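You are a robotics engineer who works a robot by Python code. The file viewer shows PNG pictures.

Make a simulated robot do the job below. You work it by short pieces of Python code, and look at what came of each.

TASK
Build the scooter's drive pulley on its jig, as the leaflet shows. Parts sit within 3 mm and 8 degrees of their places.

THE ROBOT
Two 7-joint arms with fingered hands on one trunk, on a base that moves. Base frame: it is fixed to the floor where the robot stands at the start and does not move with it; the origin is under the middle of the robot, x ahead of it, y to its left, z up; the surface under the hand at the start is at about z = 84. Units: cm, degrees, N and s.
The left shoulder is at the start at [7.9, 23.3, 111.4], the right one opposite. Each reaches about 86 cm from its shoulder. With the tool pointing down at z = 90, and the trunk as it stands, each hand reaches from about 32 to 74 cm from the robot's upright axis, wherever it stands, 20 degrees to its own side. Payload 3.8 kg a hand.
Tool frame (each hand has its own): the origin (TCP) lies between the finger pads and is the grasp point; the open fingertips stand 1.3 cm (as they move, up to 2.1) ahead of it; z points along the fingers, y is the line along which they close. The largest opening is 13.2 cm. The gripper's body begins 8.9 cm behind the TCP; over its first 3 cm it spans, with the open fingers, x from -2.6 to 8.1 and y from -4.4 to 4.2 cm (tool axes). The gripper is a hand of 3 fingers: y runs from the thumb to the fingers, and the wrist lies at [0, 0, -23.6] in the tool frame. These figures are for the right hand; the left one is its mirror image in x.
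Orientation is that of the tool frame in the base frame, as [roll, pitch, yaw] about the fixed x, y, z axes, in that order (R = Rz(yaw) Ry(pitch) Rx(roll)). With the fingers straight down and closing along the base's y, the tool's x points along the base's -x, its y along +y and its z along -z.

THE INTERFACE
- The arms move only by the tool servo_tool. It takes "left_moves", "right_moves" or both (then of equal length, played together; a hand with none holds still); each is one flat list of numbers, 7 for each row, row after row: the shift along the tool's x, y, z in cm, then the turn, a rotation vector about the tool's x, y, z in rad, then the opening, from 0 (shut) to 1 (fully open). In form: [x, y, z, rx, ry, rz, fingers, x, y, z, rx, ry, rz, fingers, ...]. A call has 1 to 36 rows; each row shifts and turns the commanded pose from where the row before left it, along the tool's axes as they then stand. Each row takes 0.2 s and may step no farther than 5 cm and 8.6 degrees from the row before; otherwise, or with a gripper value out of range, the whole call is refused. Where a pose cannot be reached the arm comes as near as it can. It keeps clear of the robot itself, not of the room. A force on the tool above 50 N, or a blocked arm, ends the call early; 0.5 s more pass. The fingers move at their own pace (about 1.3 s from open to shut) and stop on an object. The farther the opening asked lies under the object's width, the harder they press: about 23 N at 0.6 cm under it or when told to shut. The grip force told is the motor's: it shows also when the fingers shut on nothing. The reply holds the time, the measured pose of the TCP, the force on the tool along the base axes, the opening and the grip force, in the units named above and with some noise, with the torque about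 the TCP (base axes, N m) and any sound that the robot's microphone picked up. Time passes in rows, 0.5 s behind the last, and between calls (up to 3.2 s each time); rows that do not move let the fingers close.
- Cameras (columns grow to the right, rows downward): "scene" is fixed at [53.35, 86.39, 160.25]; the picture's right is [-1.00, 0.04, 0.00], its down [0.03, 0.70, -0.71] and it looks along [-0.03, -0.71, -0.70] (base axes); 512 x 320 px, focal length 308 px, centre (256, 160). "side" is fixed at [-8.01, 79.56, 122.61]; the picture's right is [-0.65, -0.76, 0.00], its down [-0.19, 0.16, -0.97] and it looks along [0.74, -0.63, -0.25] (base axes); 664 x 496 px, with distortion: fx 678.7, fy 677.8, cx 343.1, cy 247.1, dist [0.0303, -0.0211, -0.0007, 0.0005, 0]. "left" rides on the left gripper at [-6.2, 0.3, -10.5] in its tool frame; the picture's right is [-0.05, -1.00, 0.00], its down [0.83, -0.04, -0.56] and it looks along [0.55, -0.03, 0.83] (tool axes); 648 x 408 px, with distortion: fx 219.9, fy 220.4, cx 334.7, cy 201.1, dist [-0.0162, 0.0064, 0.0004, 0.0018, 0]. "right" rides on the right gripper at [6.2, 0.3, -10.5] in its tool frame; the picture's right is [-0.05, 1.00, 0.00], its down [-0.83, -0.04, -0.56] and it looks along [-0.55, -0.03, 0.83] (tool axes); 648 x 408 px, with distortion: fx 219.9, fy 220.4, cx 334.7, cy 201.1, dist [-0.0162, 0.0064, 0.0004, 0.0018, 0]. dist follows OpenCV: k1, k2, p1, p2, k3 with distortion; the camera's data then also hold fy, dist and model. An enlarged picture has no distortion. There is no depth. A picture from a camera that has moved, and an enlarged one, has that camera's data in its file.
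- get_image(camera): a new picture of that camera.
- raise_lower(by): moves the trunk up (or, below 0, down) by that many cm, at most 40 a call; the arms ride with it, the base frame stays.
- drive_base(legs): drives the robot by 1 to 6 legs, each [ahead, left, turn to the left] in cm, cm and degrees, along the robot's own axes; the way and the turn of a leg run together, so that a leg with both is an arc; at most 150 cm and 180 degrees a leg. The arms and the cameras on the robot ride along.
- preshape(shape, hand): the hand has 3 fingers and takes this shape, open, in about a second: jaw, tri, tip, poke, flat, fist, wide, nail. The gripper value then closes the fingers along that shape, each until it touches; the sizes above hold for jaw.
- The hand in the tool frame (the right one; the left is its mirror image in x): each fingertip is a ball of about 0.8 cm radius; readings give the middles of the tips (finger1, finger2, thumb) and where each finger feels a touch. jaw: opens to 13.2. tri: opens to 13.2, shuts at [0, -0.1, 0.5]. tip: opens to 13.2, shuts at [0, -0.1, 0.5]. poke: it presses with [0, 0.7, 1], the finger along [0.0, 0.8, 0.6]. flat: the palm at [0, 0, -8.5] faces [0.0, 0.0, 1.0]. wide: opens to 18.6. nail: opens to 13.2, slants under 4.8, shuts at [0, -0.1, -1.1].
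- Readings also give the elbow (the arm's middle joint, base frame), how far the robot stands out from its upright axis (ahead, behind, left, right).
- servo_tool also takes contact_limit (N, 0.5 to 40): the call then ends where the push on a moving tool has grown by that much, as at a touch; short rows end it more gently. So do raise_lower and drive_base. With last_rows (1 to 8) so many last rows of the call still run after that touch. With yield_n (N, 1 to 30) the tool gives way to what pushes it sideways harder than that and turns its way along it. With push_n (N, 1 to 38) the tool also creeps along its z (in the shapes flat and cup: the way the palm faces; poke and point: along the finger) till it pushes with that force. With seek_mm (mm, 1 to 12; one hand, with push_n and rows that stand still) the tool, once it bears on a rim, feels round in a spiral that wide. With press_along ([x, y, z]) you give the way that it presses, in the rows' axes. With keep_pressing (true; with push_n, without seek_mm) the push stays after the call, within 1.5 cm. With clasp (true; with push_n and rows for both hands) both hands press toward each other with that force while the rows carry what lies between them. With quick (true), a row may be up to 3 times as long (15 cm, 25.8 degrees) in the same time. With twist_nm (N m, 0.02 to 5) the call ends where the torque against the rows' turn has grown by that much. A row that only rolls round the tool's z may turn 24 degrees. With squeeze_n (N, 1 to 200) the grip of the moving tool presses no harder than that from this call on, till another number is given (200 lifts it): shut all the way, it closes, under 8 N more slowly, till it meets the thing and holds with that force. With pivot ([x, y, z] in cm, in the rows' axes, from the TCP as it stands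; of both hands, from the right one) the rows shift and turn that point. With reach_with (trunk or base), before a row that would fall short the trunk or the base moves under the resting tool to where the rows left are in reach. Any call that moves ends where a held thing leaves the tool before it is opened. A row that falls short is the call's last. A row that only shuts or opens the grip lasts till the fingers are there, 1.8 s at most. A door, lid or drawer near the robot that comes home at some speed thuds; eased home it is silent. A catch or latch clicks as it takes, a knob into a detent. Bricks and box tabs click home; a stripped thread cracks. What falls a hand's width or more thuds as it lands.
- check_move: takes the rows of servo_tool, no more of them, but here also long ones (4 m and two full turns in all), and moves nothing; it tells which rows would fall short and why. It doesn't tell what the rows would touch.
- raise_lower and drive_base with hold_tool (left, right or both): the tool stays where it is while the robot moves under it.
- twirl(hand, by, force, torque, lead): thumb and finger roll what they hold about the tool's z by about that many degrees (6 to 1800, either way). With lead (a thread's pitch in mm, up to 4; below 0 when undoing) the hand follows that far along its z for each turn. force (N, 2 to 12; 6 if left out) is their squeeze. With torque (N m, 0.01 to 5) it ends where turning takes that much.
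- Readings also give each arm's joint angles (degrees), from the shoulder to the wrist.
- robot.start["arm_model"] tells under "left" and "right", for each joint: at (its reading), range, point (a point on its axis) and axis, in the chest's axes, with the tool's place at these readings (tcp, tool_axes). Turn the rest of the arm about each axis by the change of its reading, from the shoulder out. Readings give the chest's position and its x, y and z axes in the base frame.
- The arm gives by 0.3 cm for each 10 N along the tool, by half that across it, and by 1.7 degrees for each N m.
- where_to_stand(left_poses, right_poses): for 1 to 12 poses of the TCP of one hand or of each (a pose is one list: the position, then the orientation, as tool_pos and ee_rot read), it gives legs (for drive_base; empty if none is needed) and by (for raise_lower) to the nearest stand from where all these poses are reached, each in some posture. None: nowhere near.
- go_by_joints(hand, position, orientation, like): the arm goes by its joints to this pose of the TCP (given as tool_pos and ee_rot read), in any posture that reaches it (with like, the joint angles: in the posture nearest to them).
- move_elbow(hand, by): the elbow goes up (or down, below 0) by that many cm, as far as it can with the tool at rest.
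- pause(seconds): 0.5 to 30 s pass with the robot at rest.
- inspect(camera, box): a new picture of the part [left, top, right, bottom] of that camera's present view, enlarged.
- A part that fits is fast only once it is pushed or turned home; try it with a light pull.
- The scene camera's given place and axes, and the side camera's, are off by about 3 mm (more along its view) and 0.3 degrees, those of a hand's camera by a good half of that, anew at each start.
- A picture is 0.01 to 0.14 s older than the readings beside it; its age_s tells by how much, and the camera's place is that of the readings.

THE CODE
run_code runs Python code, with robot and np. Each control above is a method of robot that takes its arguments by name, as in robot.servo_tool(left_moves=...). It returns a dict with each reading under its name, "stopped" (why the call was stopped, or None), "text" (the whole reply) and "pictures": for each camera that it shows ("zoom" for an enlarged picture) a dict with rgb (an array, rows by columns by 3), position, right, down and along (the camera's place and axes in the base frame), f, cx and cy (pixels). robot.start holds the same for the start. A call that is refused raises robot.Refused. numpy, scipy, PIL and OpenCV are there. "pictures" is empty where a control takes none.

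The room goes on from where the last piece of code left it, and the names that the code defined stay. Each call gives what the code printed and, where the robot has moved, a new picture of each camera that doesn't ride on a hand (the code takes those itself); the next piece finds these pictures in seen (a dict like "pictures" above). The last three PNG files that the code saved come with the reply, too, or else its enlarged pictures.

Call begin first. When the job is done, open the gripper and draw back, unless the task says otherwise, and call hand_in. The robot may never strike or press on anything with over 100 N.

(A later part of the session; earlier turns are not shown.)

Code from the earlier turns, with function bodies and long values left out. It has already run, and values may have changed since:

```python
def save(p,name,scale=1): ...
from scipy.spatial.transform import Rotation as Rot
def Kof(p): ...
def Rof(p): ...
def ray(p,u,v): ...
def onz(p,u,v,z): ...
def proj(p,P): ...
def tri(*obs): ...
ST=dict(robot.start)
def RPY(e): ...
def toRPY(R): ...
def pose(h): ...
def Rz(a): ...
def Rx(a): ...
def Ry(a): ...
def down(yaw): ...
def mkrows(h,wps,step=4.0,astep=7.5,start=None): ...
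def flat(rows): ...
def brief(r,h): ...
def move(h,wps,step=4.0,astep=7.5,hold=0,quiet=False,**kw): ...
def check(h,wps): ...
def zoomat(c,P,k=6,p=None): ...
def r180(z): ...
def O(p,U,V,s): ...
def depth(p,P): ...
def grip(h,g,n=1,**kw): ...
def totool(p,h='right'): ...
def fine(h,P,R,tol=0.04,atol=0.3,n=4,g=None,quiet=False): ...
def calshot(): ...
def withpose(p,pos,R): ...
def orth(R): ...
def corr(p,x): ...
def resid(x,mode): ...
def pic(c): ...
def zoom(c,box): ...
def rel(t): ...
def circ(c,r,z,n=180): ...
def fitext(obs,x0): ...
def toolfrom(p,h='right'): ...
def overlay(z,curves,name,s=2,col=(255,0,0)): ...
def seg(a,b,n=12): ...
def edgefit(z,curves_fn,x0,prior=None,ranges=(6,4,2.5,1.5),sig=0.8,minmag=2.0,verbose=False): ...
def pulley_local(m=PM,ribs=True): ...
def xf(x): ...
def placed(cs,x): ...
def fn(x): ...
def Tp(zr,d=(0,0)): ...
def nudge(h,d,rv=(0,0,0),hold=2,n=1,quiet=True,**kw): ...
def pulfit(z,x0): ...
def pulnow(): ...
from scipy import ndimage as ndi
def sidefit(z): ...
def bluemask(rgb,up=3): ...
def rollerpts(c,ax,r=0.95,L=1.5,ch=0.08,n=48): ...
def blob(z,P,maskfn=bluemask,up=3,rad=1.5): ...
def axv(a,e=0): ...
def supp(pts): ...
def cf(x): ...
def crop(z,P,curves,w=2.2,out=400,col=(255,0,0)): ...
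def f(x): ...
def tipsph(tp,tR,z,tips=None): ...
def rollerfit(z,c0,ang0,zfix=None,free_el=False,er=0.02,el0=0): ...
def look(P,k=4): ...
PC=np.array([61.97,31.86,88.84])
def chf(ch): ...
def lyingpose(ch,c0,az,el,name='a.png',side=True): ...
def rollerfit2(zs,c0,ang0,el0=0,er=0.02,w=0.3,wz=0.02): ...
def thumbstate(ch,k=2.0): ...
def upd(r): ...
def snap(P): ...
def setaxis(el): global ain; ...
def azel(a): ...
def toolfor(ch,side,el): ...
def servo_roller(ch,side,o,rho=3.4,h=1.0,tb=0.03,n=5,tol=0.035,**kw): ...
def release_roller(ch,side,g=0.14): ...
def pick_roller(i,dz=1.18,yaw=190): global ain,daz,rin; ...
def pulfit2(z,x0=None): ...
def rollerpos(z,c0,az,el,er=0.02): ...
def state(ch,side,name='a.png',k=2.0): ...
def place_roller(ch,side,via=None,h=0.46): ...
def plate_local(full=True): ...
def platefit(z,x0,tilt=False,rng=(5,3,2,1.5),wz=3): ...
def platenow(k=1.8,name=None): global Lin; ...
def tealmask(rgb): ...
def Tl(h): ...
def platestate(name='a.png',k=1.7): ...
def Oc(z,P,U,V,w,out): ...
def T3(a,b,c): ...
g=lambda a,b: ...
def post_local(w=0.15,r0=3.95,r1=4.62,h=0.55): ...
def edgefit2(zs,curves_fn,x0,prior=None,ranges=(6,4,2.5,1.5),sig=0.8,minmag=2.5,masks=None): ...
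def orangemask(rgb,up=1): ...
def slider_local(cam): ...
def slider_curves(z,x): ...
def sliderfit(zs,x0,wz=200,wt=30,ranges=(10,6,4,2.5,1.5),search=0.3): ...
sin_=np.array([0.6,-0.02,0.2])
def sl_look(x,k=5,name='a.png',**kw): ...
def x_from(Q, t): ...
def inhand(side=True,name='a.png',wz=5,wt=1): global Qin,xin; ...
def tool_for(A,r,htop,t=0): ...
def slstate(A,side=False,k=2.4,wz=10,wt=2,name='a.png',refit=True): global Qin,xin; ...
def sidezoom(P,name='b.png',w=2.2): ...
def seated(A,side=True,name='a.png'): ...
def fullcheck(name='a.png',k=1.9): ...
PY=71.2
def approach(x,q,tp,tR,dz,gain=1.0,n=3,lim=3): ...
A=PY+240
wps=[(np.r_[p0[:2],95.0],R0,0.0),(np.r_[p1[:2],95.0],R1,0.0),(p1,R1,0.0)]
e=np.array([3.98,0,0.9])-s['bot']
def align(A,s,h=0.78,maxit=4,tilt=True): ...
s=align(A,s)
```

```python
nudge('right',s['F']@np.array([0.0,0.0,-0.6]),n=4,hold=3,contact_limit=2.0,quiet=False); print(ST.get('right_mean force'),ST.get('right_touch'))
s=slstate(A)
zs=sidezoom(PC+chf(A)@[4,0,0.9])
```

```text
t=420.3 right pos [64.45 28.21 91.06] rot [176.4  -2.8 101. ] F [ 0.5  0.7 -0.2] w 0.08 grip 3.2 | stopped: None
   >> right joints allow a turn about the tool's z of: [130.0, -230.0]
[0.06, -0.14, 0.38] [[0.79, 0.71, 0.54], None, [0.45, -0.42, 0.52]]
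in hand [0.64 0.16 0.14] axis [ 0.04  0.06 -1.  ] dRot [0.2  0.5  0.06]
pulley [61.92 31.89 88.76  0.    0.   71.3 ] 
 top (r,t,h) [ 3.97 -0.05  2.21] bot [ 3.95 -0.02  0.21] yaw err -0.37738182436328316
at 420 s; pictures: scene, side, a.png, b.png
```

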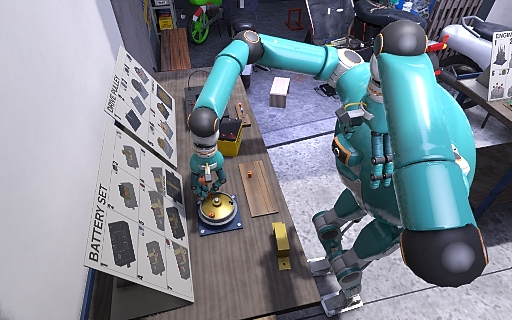

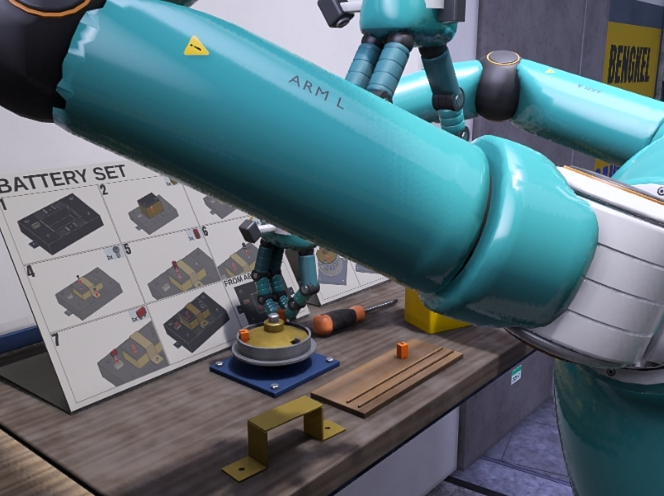

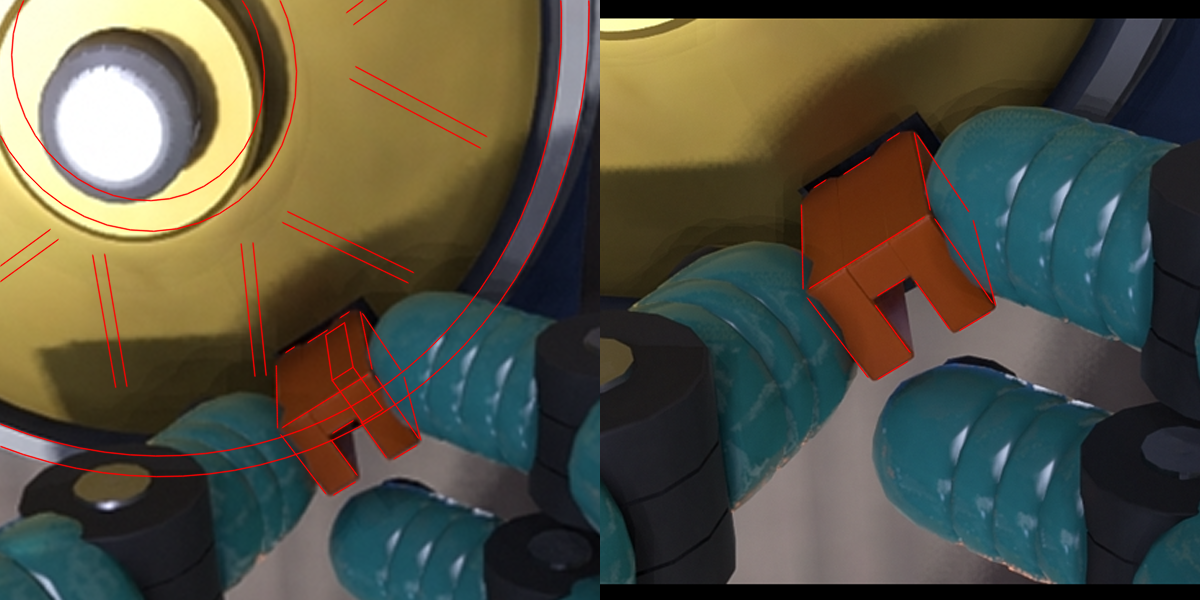

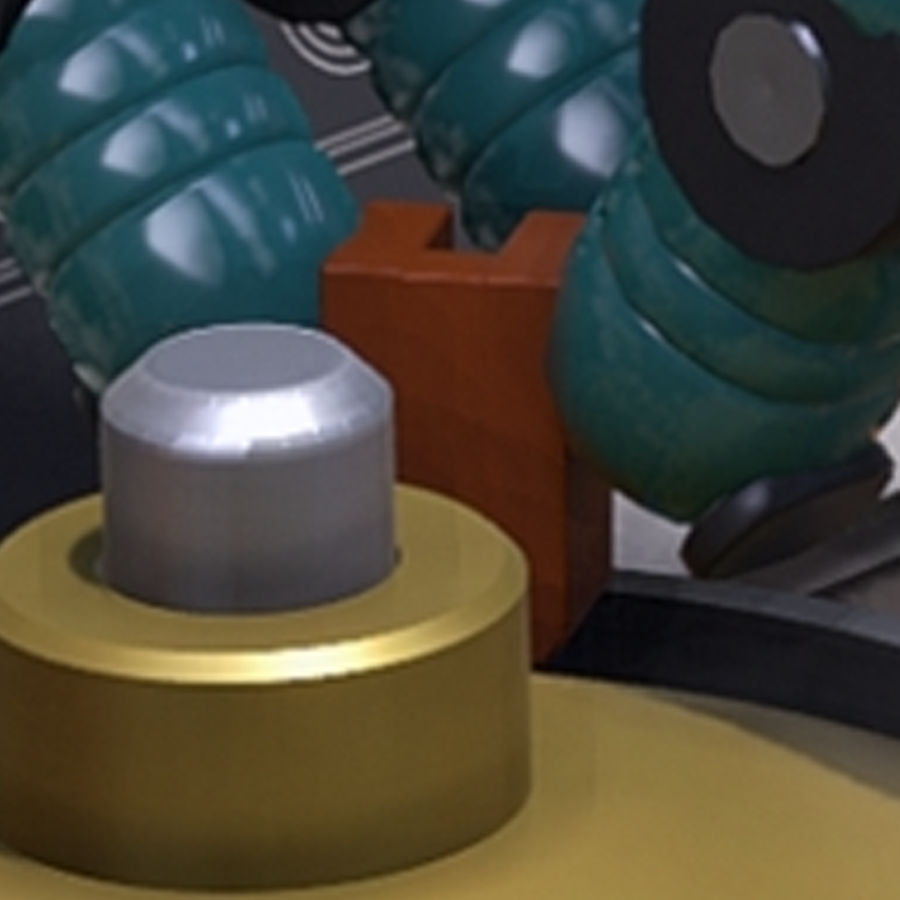

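```python
nudge('right',s['F']@np.array([0.02,0.01,-0.45]),n=4,hold=3,contact_limit=2.0,quiet=False); print(ST.get('right_mean force'),ST.get('right_touch'))
s=slstate(A,wz=200,wt=30,refit=False)
zs=sidezoom(PC+chf(A)@[4,0,0.9])
```

```text
t=421.9 right pos [64.58 28.25 90.62] rot [176.4  -2.8 101. ] F [-0.8  0.2  0.3] w 0.07 grip 3.2 | stopped: None
   >> right joints allow a turn about the tool's z of: [130.0, -230.0]
[-0.14, 0.67, 0.68] [[0.83, 0.68, 0.63], None, [0.41, -0.39, 0.46]]
in hand [0.63 0.15 0.14] axis [ 0.04  0.06 -1.  ] dRot [ 0.01 -0.    0.07]
pulley [61.99 31.96 88.84  0.    0.   70.9 ] 
 top (r,t,h) [ 4.   -0.03  1.72] bot [ 3.98 -0.   -0.28] yaw err -0.1114538524125237
at 422 s; pictures: scene, side, a.png, b.png
```

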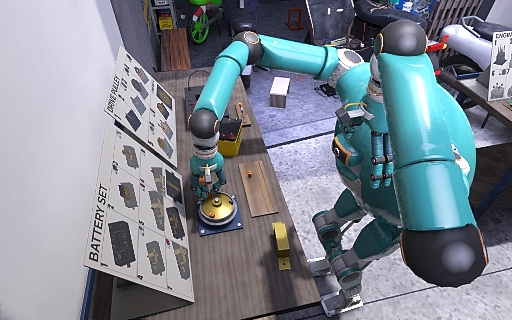

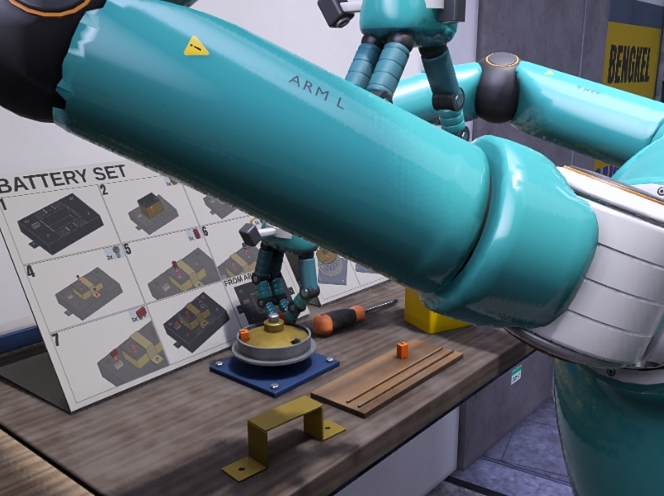

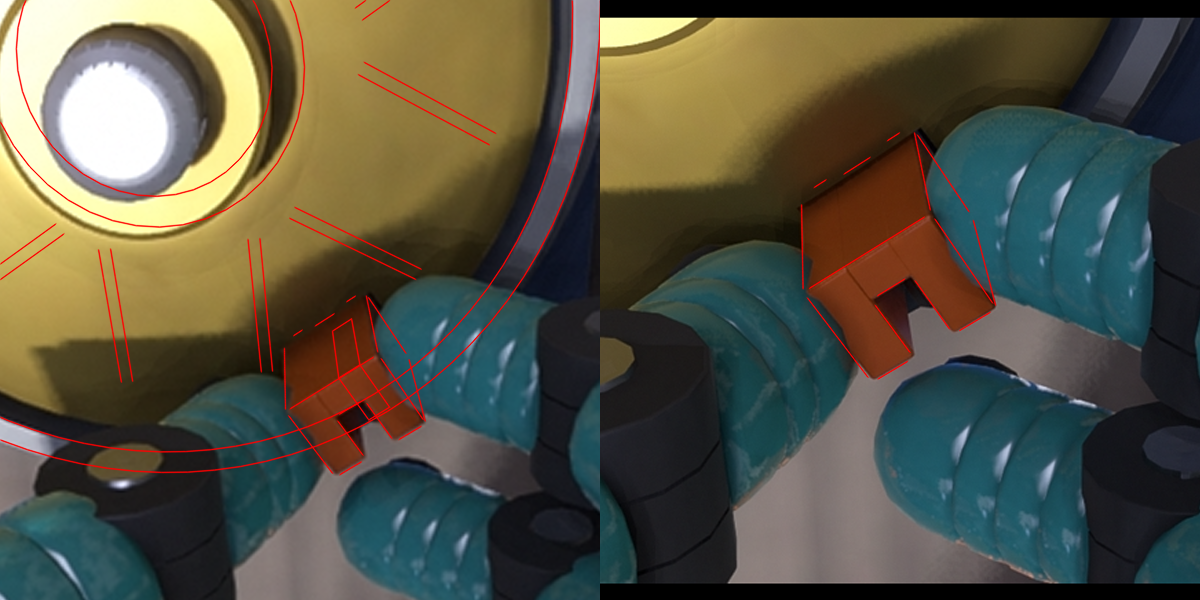

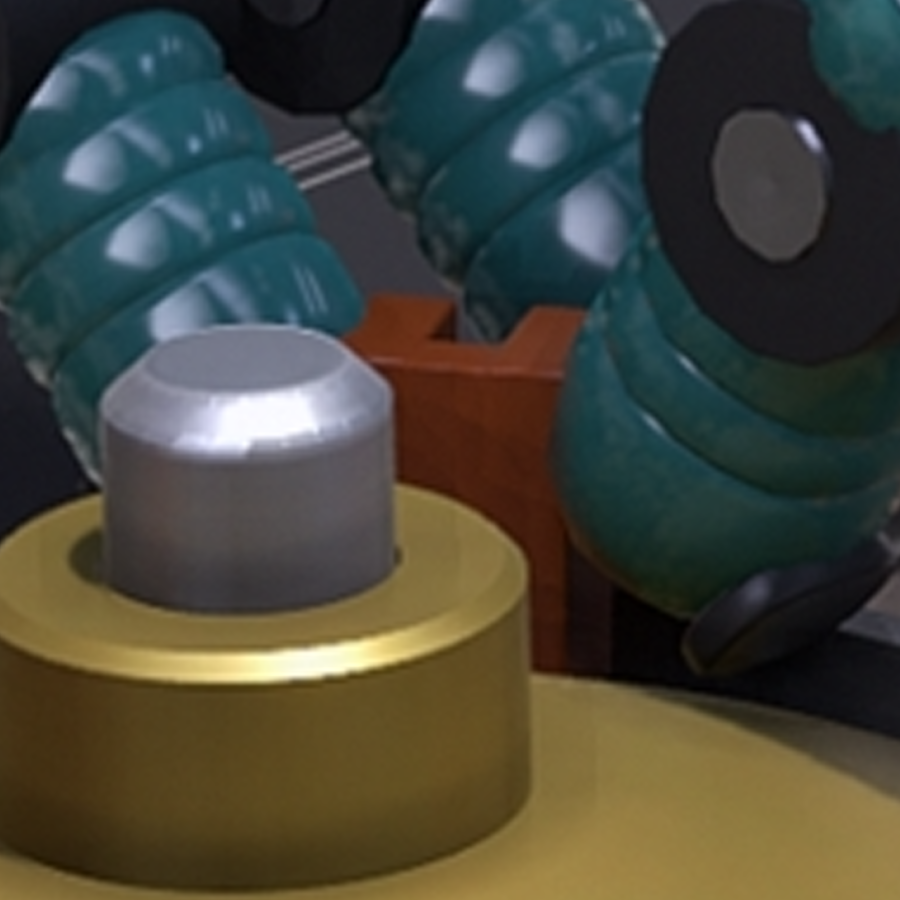

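```python
r=grip('right',0.115,n=1,squeeze_n=20)
nudge('right',[0,0,0],hold=2)
zs=sidezoom(PC+chf(A)@[4,0,0.9],'c.png')
nudge('right',[0,0,2.5],n=4,quiet=False)
xp,xx,zp=seated(A)
```

```text
t=423.1 right pos [64.59 28.24 90.63] rot [176.4  -2.8 101. ] F [ 0.1 -0.3  0.2] w 1.51 grip 0.2 | stopped: None
   >> right joints allow a turn about the tool's z of: [130.0, -230.0]
{'right_fingertips': [[1.21, 1.7, 0.51], [-1.18, 1.51, 0.45], [0.0, -1.71, 0.35]]}
t=425.1 right pos [64.5  28.14 93.29] rot [176.4  -2.8 101. ] F [ 0.6 -0.2 -0.4] w 1.43 grip 0.0 | stopped: None
   >> right joints allow a turn about the tool's z of: [130.0, -230.0]
pulley [61.99 31.95 88.72  0.    0.   72.27] slider top [ 3.91 -0.07  1.24] [ 0.02 -0.14] -0.8936211860818162
at 425 s; pictures: scene, side, c.png, a.png
```

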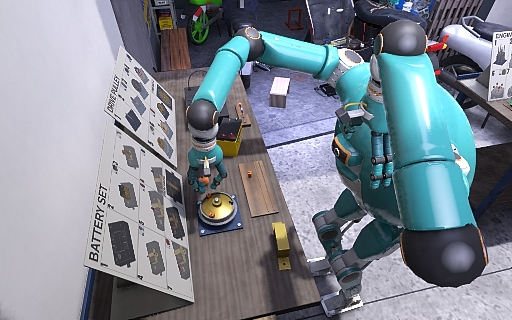

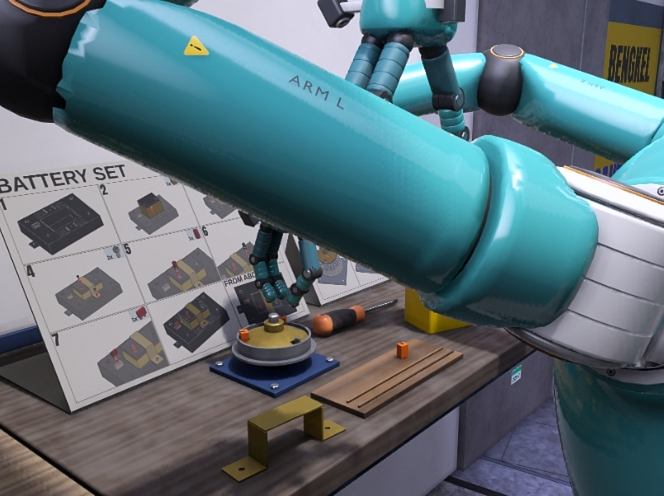

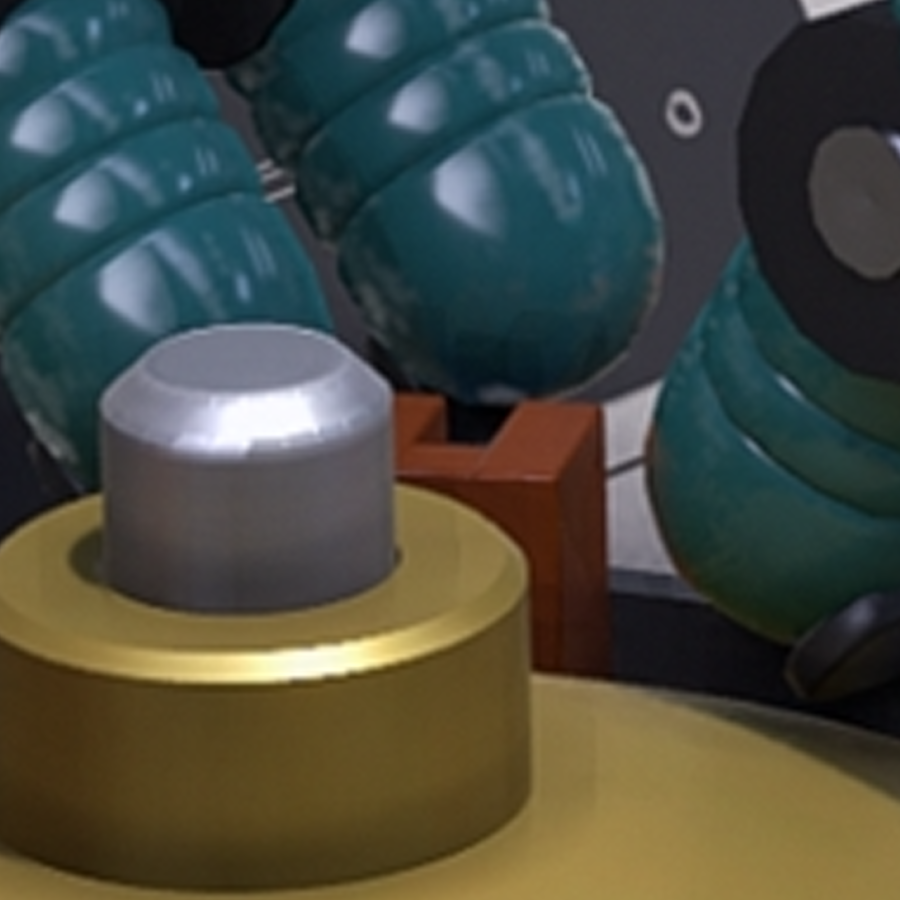

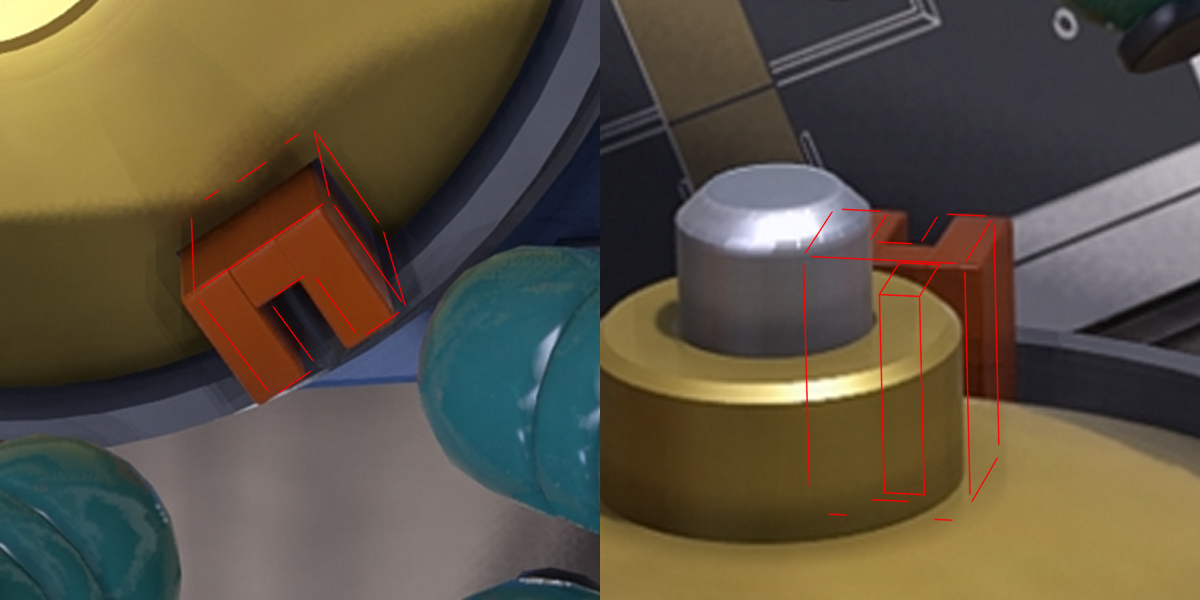

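```python
p0,R0=pose('right')
R2=down(150); P2=np.array([52.0,17.7,86.62]); p2=P2-R2@sin_+[0,0,3.5]
wps=[(np.r_[p0[:2],95.0],R0,0.115),(np.r_[p2[:2],95.0],R2,0.15),(p2,R2,0.125)]
c=check('right',wps)
r=move('right',wps,step=3,astep=7,hold=2)
p=pic('right'); tp,tR=toolfrom(p)
zp=zoomat('right',P2,k=3,p=p); save(zp,'b.png',1.5)
m=orangemask(zp['rgb']); lab,n=ndi.label(m); k=np.argmax(np.bincount(lab.ravel())[1:])+1; vv,uu=np.nonzero(lab==k)
P=onz(zp,uu.mean(),vv.mean(),86.0); P[2]=86.62; print(P)
z=zoomat('right',P,k=5)
for az in (-25,-10,5,20):
    xx=sliderfit([z],np.r_[P,0,0,az],search=0.5); print(az,xx)
```

```text
every row is in reach
right fingertips at the last pose, as now bent (base frame): [[52.4, 19.4, 89.7], [54.4, 18.1, 89.7], [51.8, 16.0, 89.8]]
t=427.8 right pos [52.55 17.48 90.11] rot [-180.    -0.2  150.3] F [ 0.9 -0.1 -0.5] w 1.63 grip 0.0 | stopped: None
   >> right joints allow a turn about the tool's z of: [170.0, -200.0]
[52.27 17.49 86.62]
-25 [52.36 17.45 86.62  0.01 -0.   -6.49]
-10 [52.36 17.45 86.62  0.01 -0.   -5.77]
5 [52.36 17.45 86.62  0.01 -0.   -5.77]
20 [52.35 17.43 86.62  0.   -0.    4.35]
at 428 s; pictures: scene, side, b.png
```

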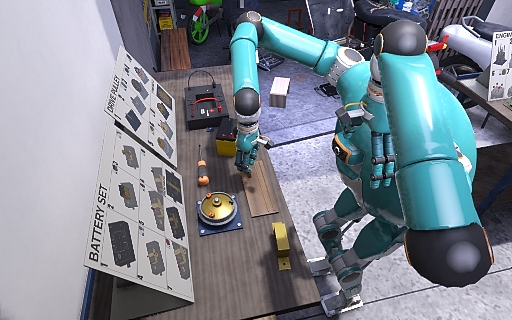

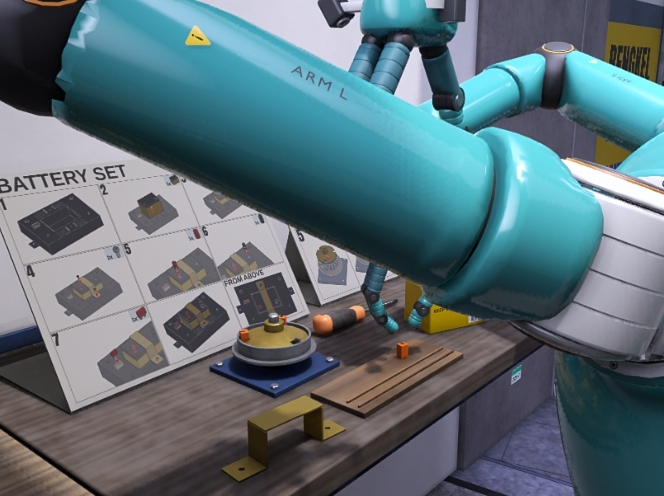

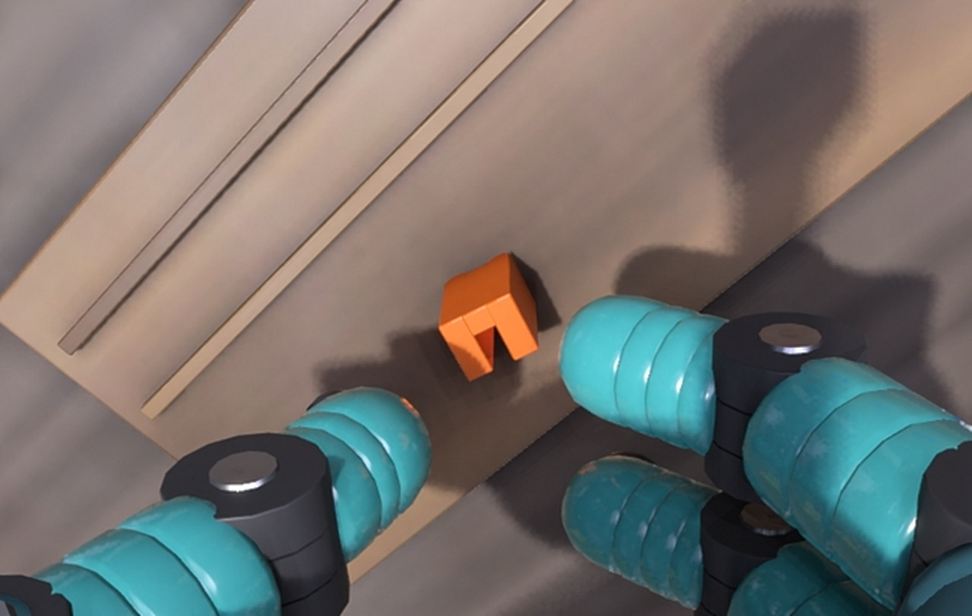

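```python
x,q,z,tp,tR=sl_look(np.r_[52.36,17.45,86.62,0,0,-5.8])
approach(x,q,tp,tR,2.0)
x,q,z,tp,tR=sl_look(x)
approach(x,q,tp,tR,0.9,gain=0.8)
x,q,z,tp,tR=sl_look(x)
approach(x,q,tp,tR,0.05,gain=0.7,n=2)
x,q,z,tp,tR=sl_look(x)
xf_=sliderfit([z],x,wz=3); print('free z',xf_, tR.T@(xf_[:3]-tp), tp)
zs=zoomat('side',x[:3],k=6); save(zs,'b.png',1.3)
```

```text
slider [52.36 17.45 86.62  0.01 -0.   -5.78] in tool [ 0.23 -0.17  3.57] yawdiff -4.6524107787606965
t=429.1 right pos [52.86 17.08 88.93] rot [-179.9    0.   146.3] F [0.1 0.1 0. ] w 1.63 grip 0.1 | stopped: None
   >> right joints allow a turn about the tool's z of: [140.0, -210.0]
slider [52.44 17.47 86.63  0.02 -0.01 -5.75] in tool [ 0.67 -0.01  2.32] yawdiff -0.6420211740814921
t=430.3 right pos [52.79 16.82 87.61] rot [-180.     0.2  145.9] F [0.2 0.1 0. ] w 1.63 grip 0.0 | stopped: None
   >> right joints allow a turn about the tool's z of: [160.0, -210.0]
slider [52.29 17.36 86.63  0.04 -0.01 -5.85] in tool [0.69 0.07 1.08] yawdiff -0.3370215316504641
t=431.3 right pos [52.85 17.13 86.88] rot [-180.     0.2  145.9] F [ 0.5 -0.4  0.5] w 1.63 grip 0.0 | stopped: None
   >> right joints allow a turn about the tool's z of: [160.0, -210.0]
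slider [52.24 17.6  86.64  0.04 -0.02 -5.5 ] in tool [0.57 0.01 0.12] yawdiff 0.05507445008305467
free z [52.21 17.62 86.72  0.03 -0.03 -5.54] [0.61 0.01 0.04] [52.71 17.27 86.76]
at 431 s; pictures: scene, side, a.png, b.png
```

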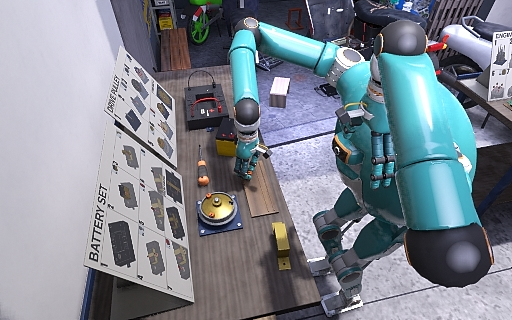

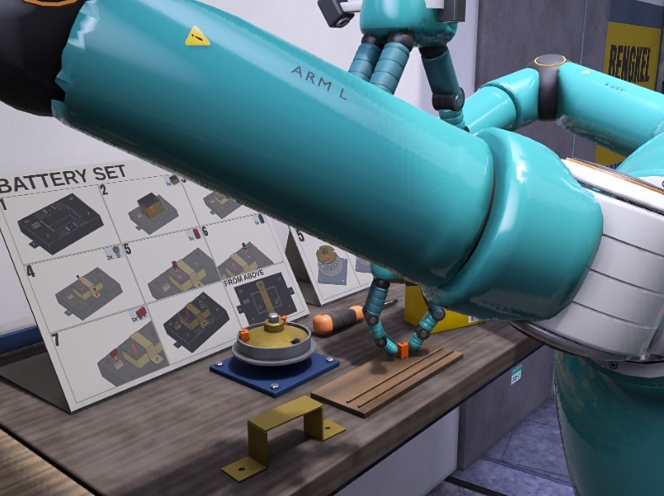

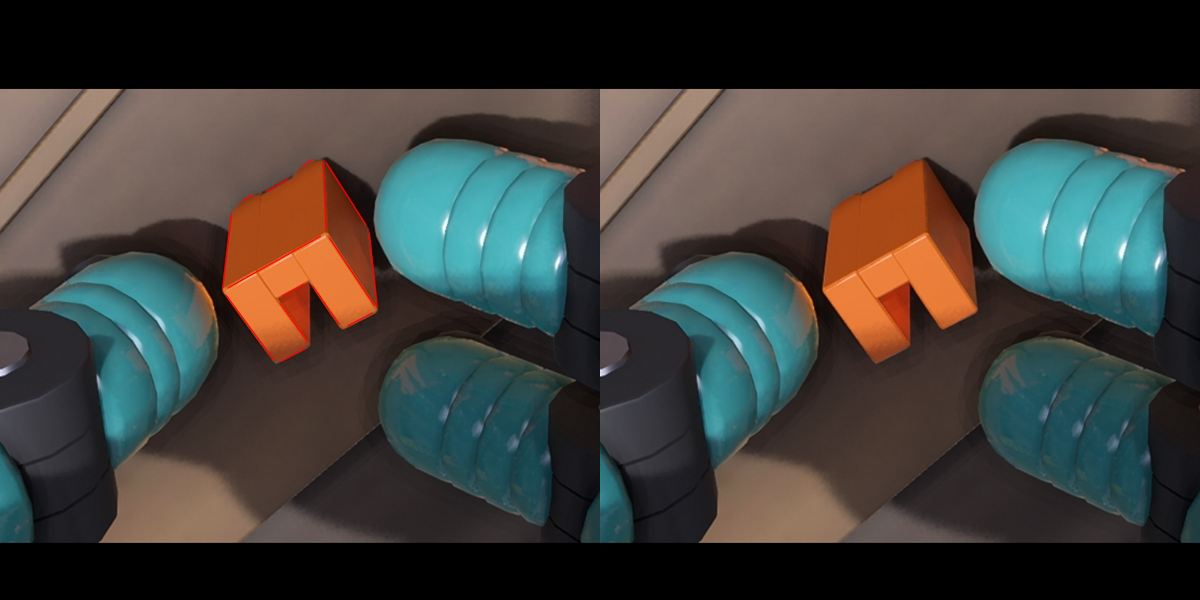

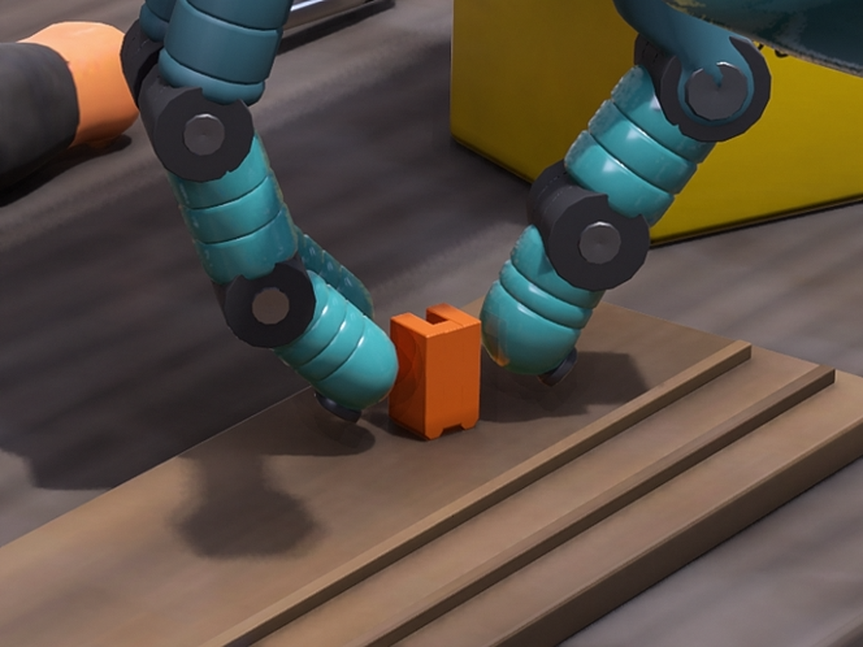

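```python
nudge('right',[0,0,0.09],n=1,quiet=False)
x,q,z,tp,tR=sl_look(x,wz=3)
if abs(q[0]-0.62)<0.1 and abs(q[1])<0.12 and q[2]<0.3:
    r=grip('right',0.0,n=1,squeeze_n=3)
    x,q,z,tp,tR=sl_look(x,wz=5,wt=2)
zs=zoomat('side',x[:3],k=6); save(zs,'b.png',1.3)
```

```text
t=432.0 right pos [52.72 17.2  87.01] rot [-180.     0.2  145.9] F [ 0.2 -0.7  0.8] w 1.63 grip 0.0 | stopped: None
   >> right joints allow a turn about the tool's z of: [160.0, -210.0]
slider [52.21 17.57 86.76  0.03 -0.03 -5.62] in tool [0.6  0.01 0.2 ] yawdiff -0.05382323174097792
t=433.0 right pos [52.74 17.2  87.02] rot [-180.     0.2  145.9] F [0.9 0.2 0.2] w 0.41 grip 3.0 | stopped: None
   >> right joints allow a turn about the tool's z of: [160.0, -210.0]
{'right_fingertips': [[1.23, 1.24, 0.58], [-1.19, 0.68, 0.46], [0.01, -1.18, 0.43]], 'right_touch': [[0.83, 0.55, 0.59], None, [0.4, -0.53, 0.39]]}
slider [52.26 17.6  86.73 -2.77 -0.04 -4.26] in tool [0.59 0.05 0.23] yawdiff 1.3254167805857264
at 433 s; pictures: scene, side, a.png, b.png
```

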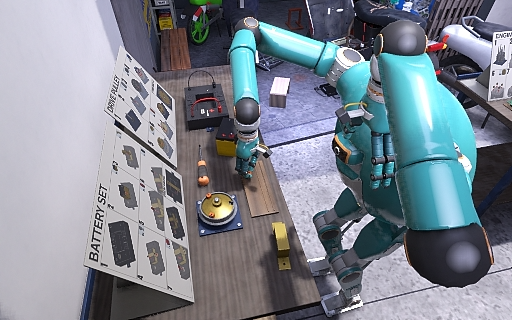

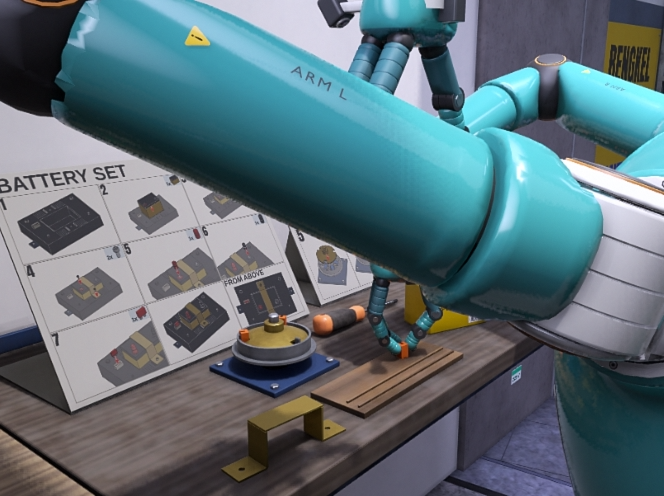

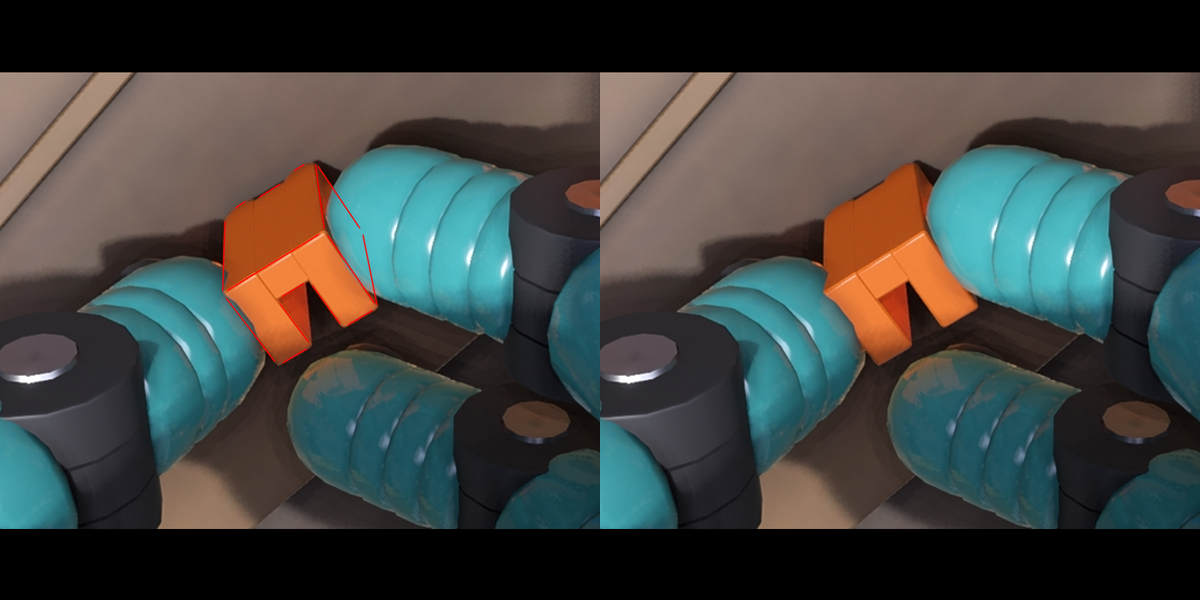

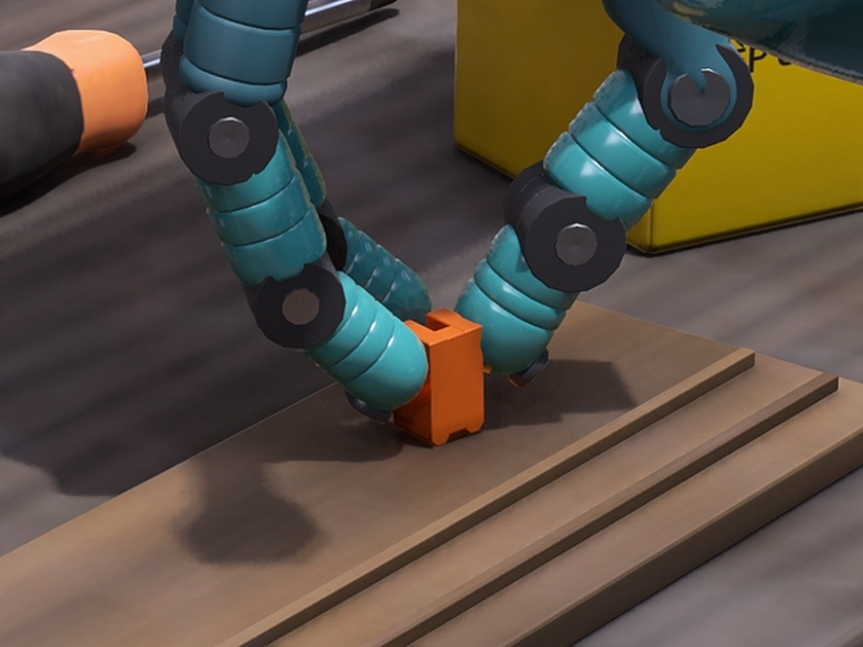

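```python
xin=q.copy(); Qin=tR.T@xf(x)[0]
r=nudge('right',[0,0,3.0],n=5,quiet=False); print(ST.get('right_touch'),ST['right_fingertips'])
xx,zs,tp,tR=inhand()
A=PY+120
p1,R1=tool_for(A,3.98,3.6); print(p1,toRPY(R1))
pe,_=tool_for(A,3.98,1.5)
p0,R0=pose('right')
wps=[(np.r_[p0[:2],95.0],R0,0.0),(np.array([54.5,28,95.0]),down(65),0.0),(np.r_[p1[:2],95.0],R1,0.0),(p1,R1,0.0)]
c=check('right',wps+[(pe,Rz(-2)@R1,0.0)])
```

```text
t=434.5 right pos [52.83 17.26 89.96] rot [179.9   0.2 145.9] F [ 0.6 -0.4  0. ] w 0.32 grip 3.3 | stopped: None
   >> right joints allow a turn about the tool's z of: [140.0, -210.0]
[[0.85, 0.66, 0.52], None, [0.39, -0.48, 0.38]] [[1.23, 1.24, 0.58], [-1.21, 0.63, 0.52], [0.0, -1.09, 0.41]]
fit [52.35 17.56 89.64 -4.42  0.1  -4.13 -0.07  0.03]
xin [0.59 0.09 0.23] axis in tool [ 0.04  0.07 -1.  ] yawoff 1.4349923340617181
[57.53 31.38 92.64] [176.23  -2.41 -18.66]
every row is in reach
right fingertips at the last pose, as now bent (base frame): [[58.2, 29.7, 90.0], [56.2, 31.1, 89.9], [57.9, 32.3, 89.9]]
at 435 s; pictures: scene, side, a.png
```

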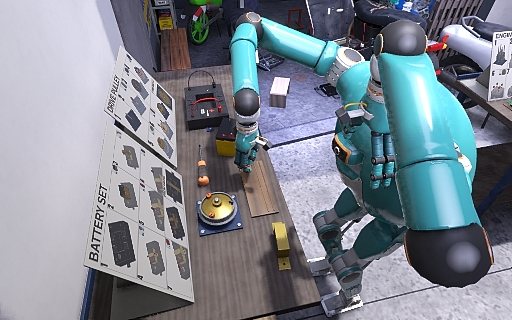

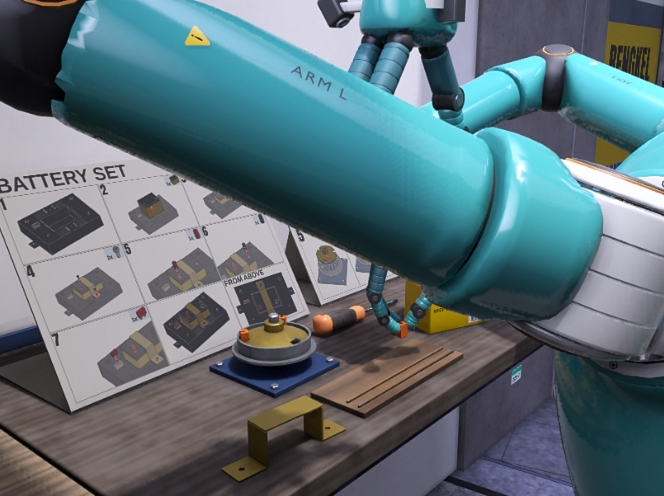

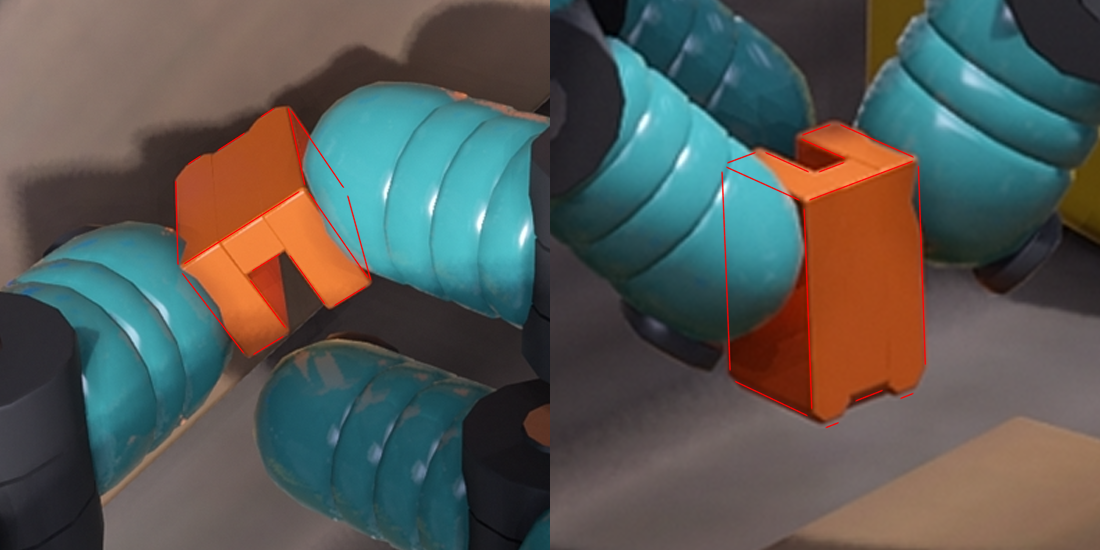

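```python
r=move('right',wps[:3],step=2.0,astep=6,hold=1); print(ST.get('right_touch'),ST['right_fingertips'],ST['right_joint angles'])
pp,RR=pose('right'); err=np.degrees(Rot.from_matrix(R1@RR.T).as_rotvec()); print('rot err',err)
if not r['stopped'] and np.linalg.norm(err)<3:
    r=move('right',wps[3:],step=1.0,astep=6,hold=2)
    s=slstate(A,side=True,wt=1)
```

```text
t=441.4 right pos [57.54 31.26 95.11] rot [176.1  -2.2 -19.1] F [-0.2  0.6 -0.2] w 0.34 grip 2.7 | stopped: None
   >> right joints allow a turn about the tool's z of: [0.0, -360.0]
[[0.86, 0.58, 0.61], None, [0.42, -0.46, 0.39]] [[1.23, 1.24, 0.58], [-1.21, 0.63, 0.52], [0.0, -1.09, 0.41]] [155.3, 20.4, -130.9, 77.8, 149.5, -63.2, 172.9]
rot err [ 0.06 -0.24  0.45]
t=442.5 right pos [57.44 31.45 92.35] rot [176.1  -2.2 -18.4] F [-0.6 -1.1  1.3] w 0.34 grip 3.0 | stopped: None
   >> right joints allow a turn about the tool's z of: [0.0, -360.0]
in hand [0.57 0.1  0.23] axis [ 0.03  0.07 -1.  ] dRot [0.21 0.54 0.59]
pulley [61.95 32.05 88.75  0.    0.   71.61] 
 top (r,t,h) [4.12 0.02 3.33] bot [4.1  0.03 1.33] yaw err -0.6601125570356317
at 443 s; pictures: scene, side, a.png
```

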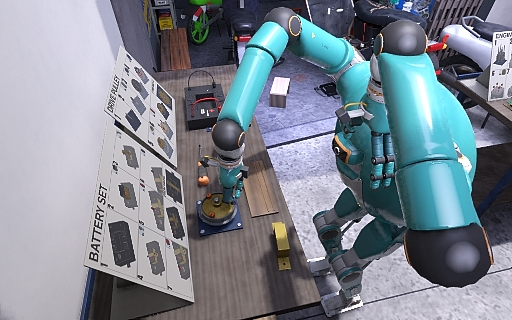

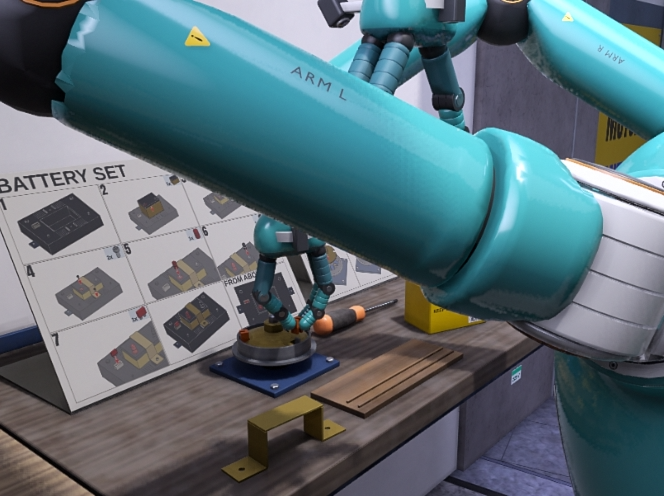

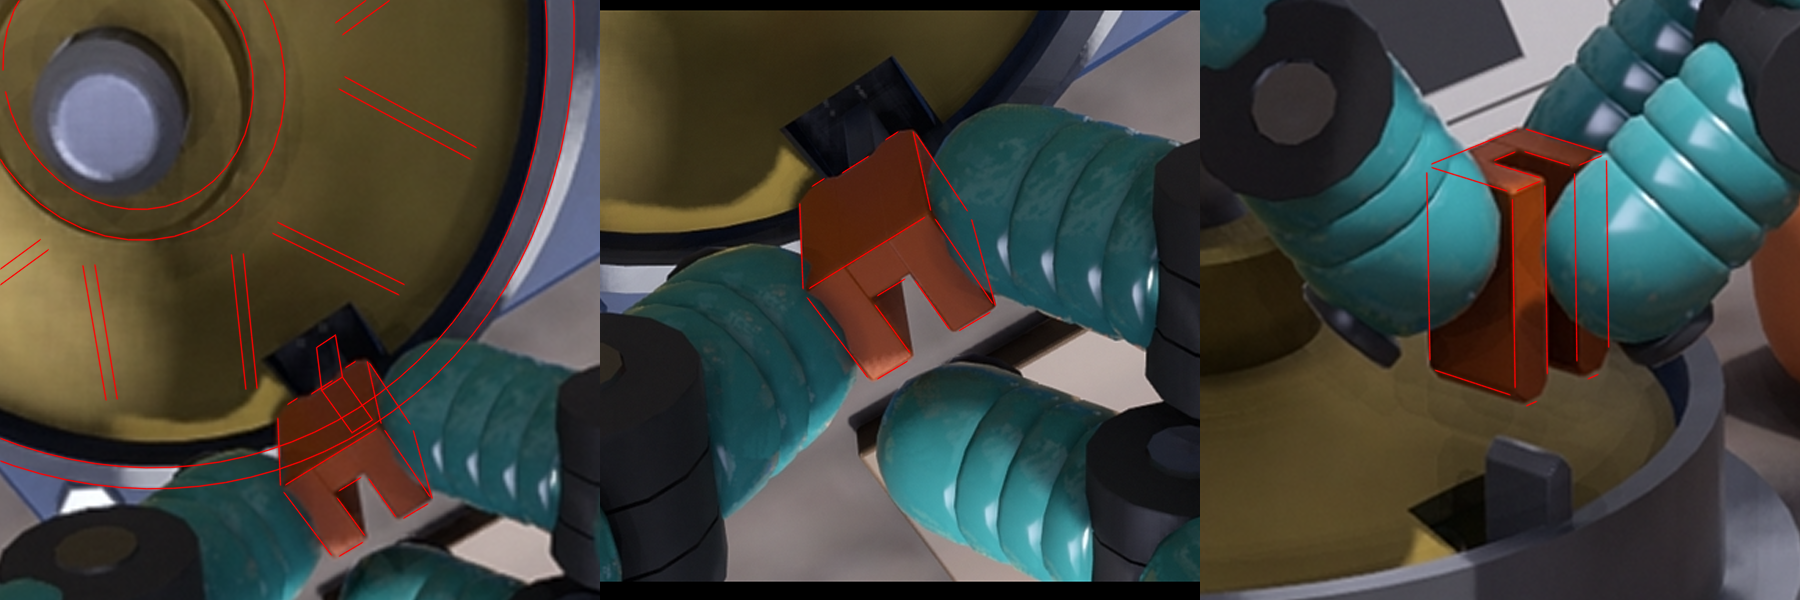

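```python
e=np.array([3.98,0,0.95])-s['bot']
nudge('right',s['F']@(e*[0.6,0.6,1]),n=3,hold=3,contact_limit=2.5,quiet=False)
s=slstate(A)
s=align(A,s,h=0.85)
zs=sidezoom(PC+chf(A)@[4,0,0.9]); print(ST['right_joint angles'])
```

```text
t=443.9 right pos [57.58 31.46 91.96] rot [176.1  -2.2 -18.4] F [-0.1  0.3 -0.2] w 0.34 grip 2.6 | stopped: None
   >> right joints allow a turn about the tool's z of: [0.0, -360.0]
in hand [0.57 0.1  0.24] axis [ 0.03  0.07 -1.  ] dRot [-0.02  0.03  0.07]
pulley [61.83 31.91 88.86  0.    0.   71.87] 
 top (r,t,h) [4.03 0.03 2.95] bot [4.01 0.03 0.95] yaw err -0.965628906844529
[153.2, 18.5, -132.5, 78.4, 149.4, -59.4, 172.7]
at 444 s; pictures: scene, side, a.png, b.png
```

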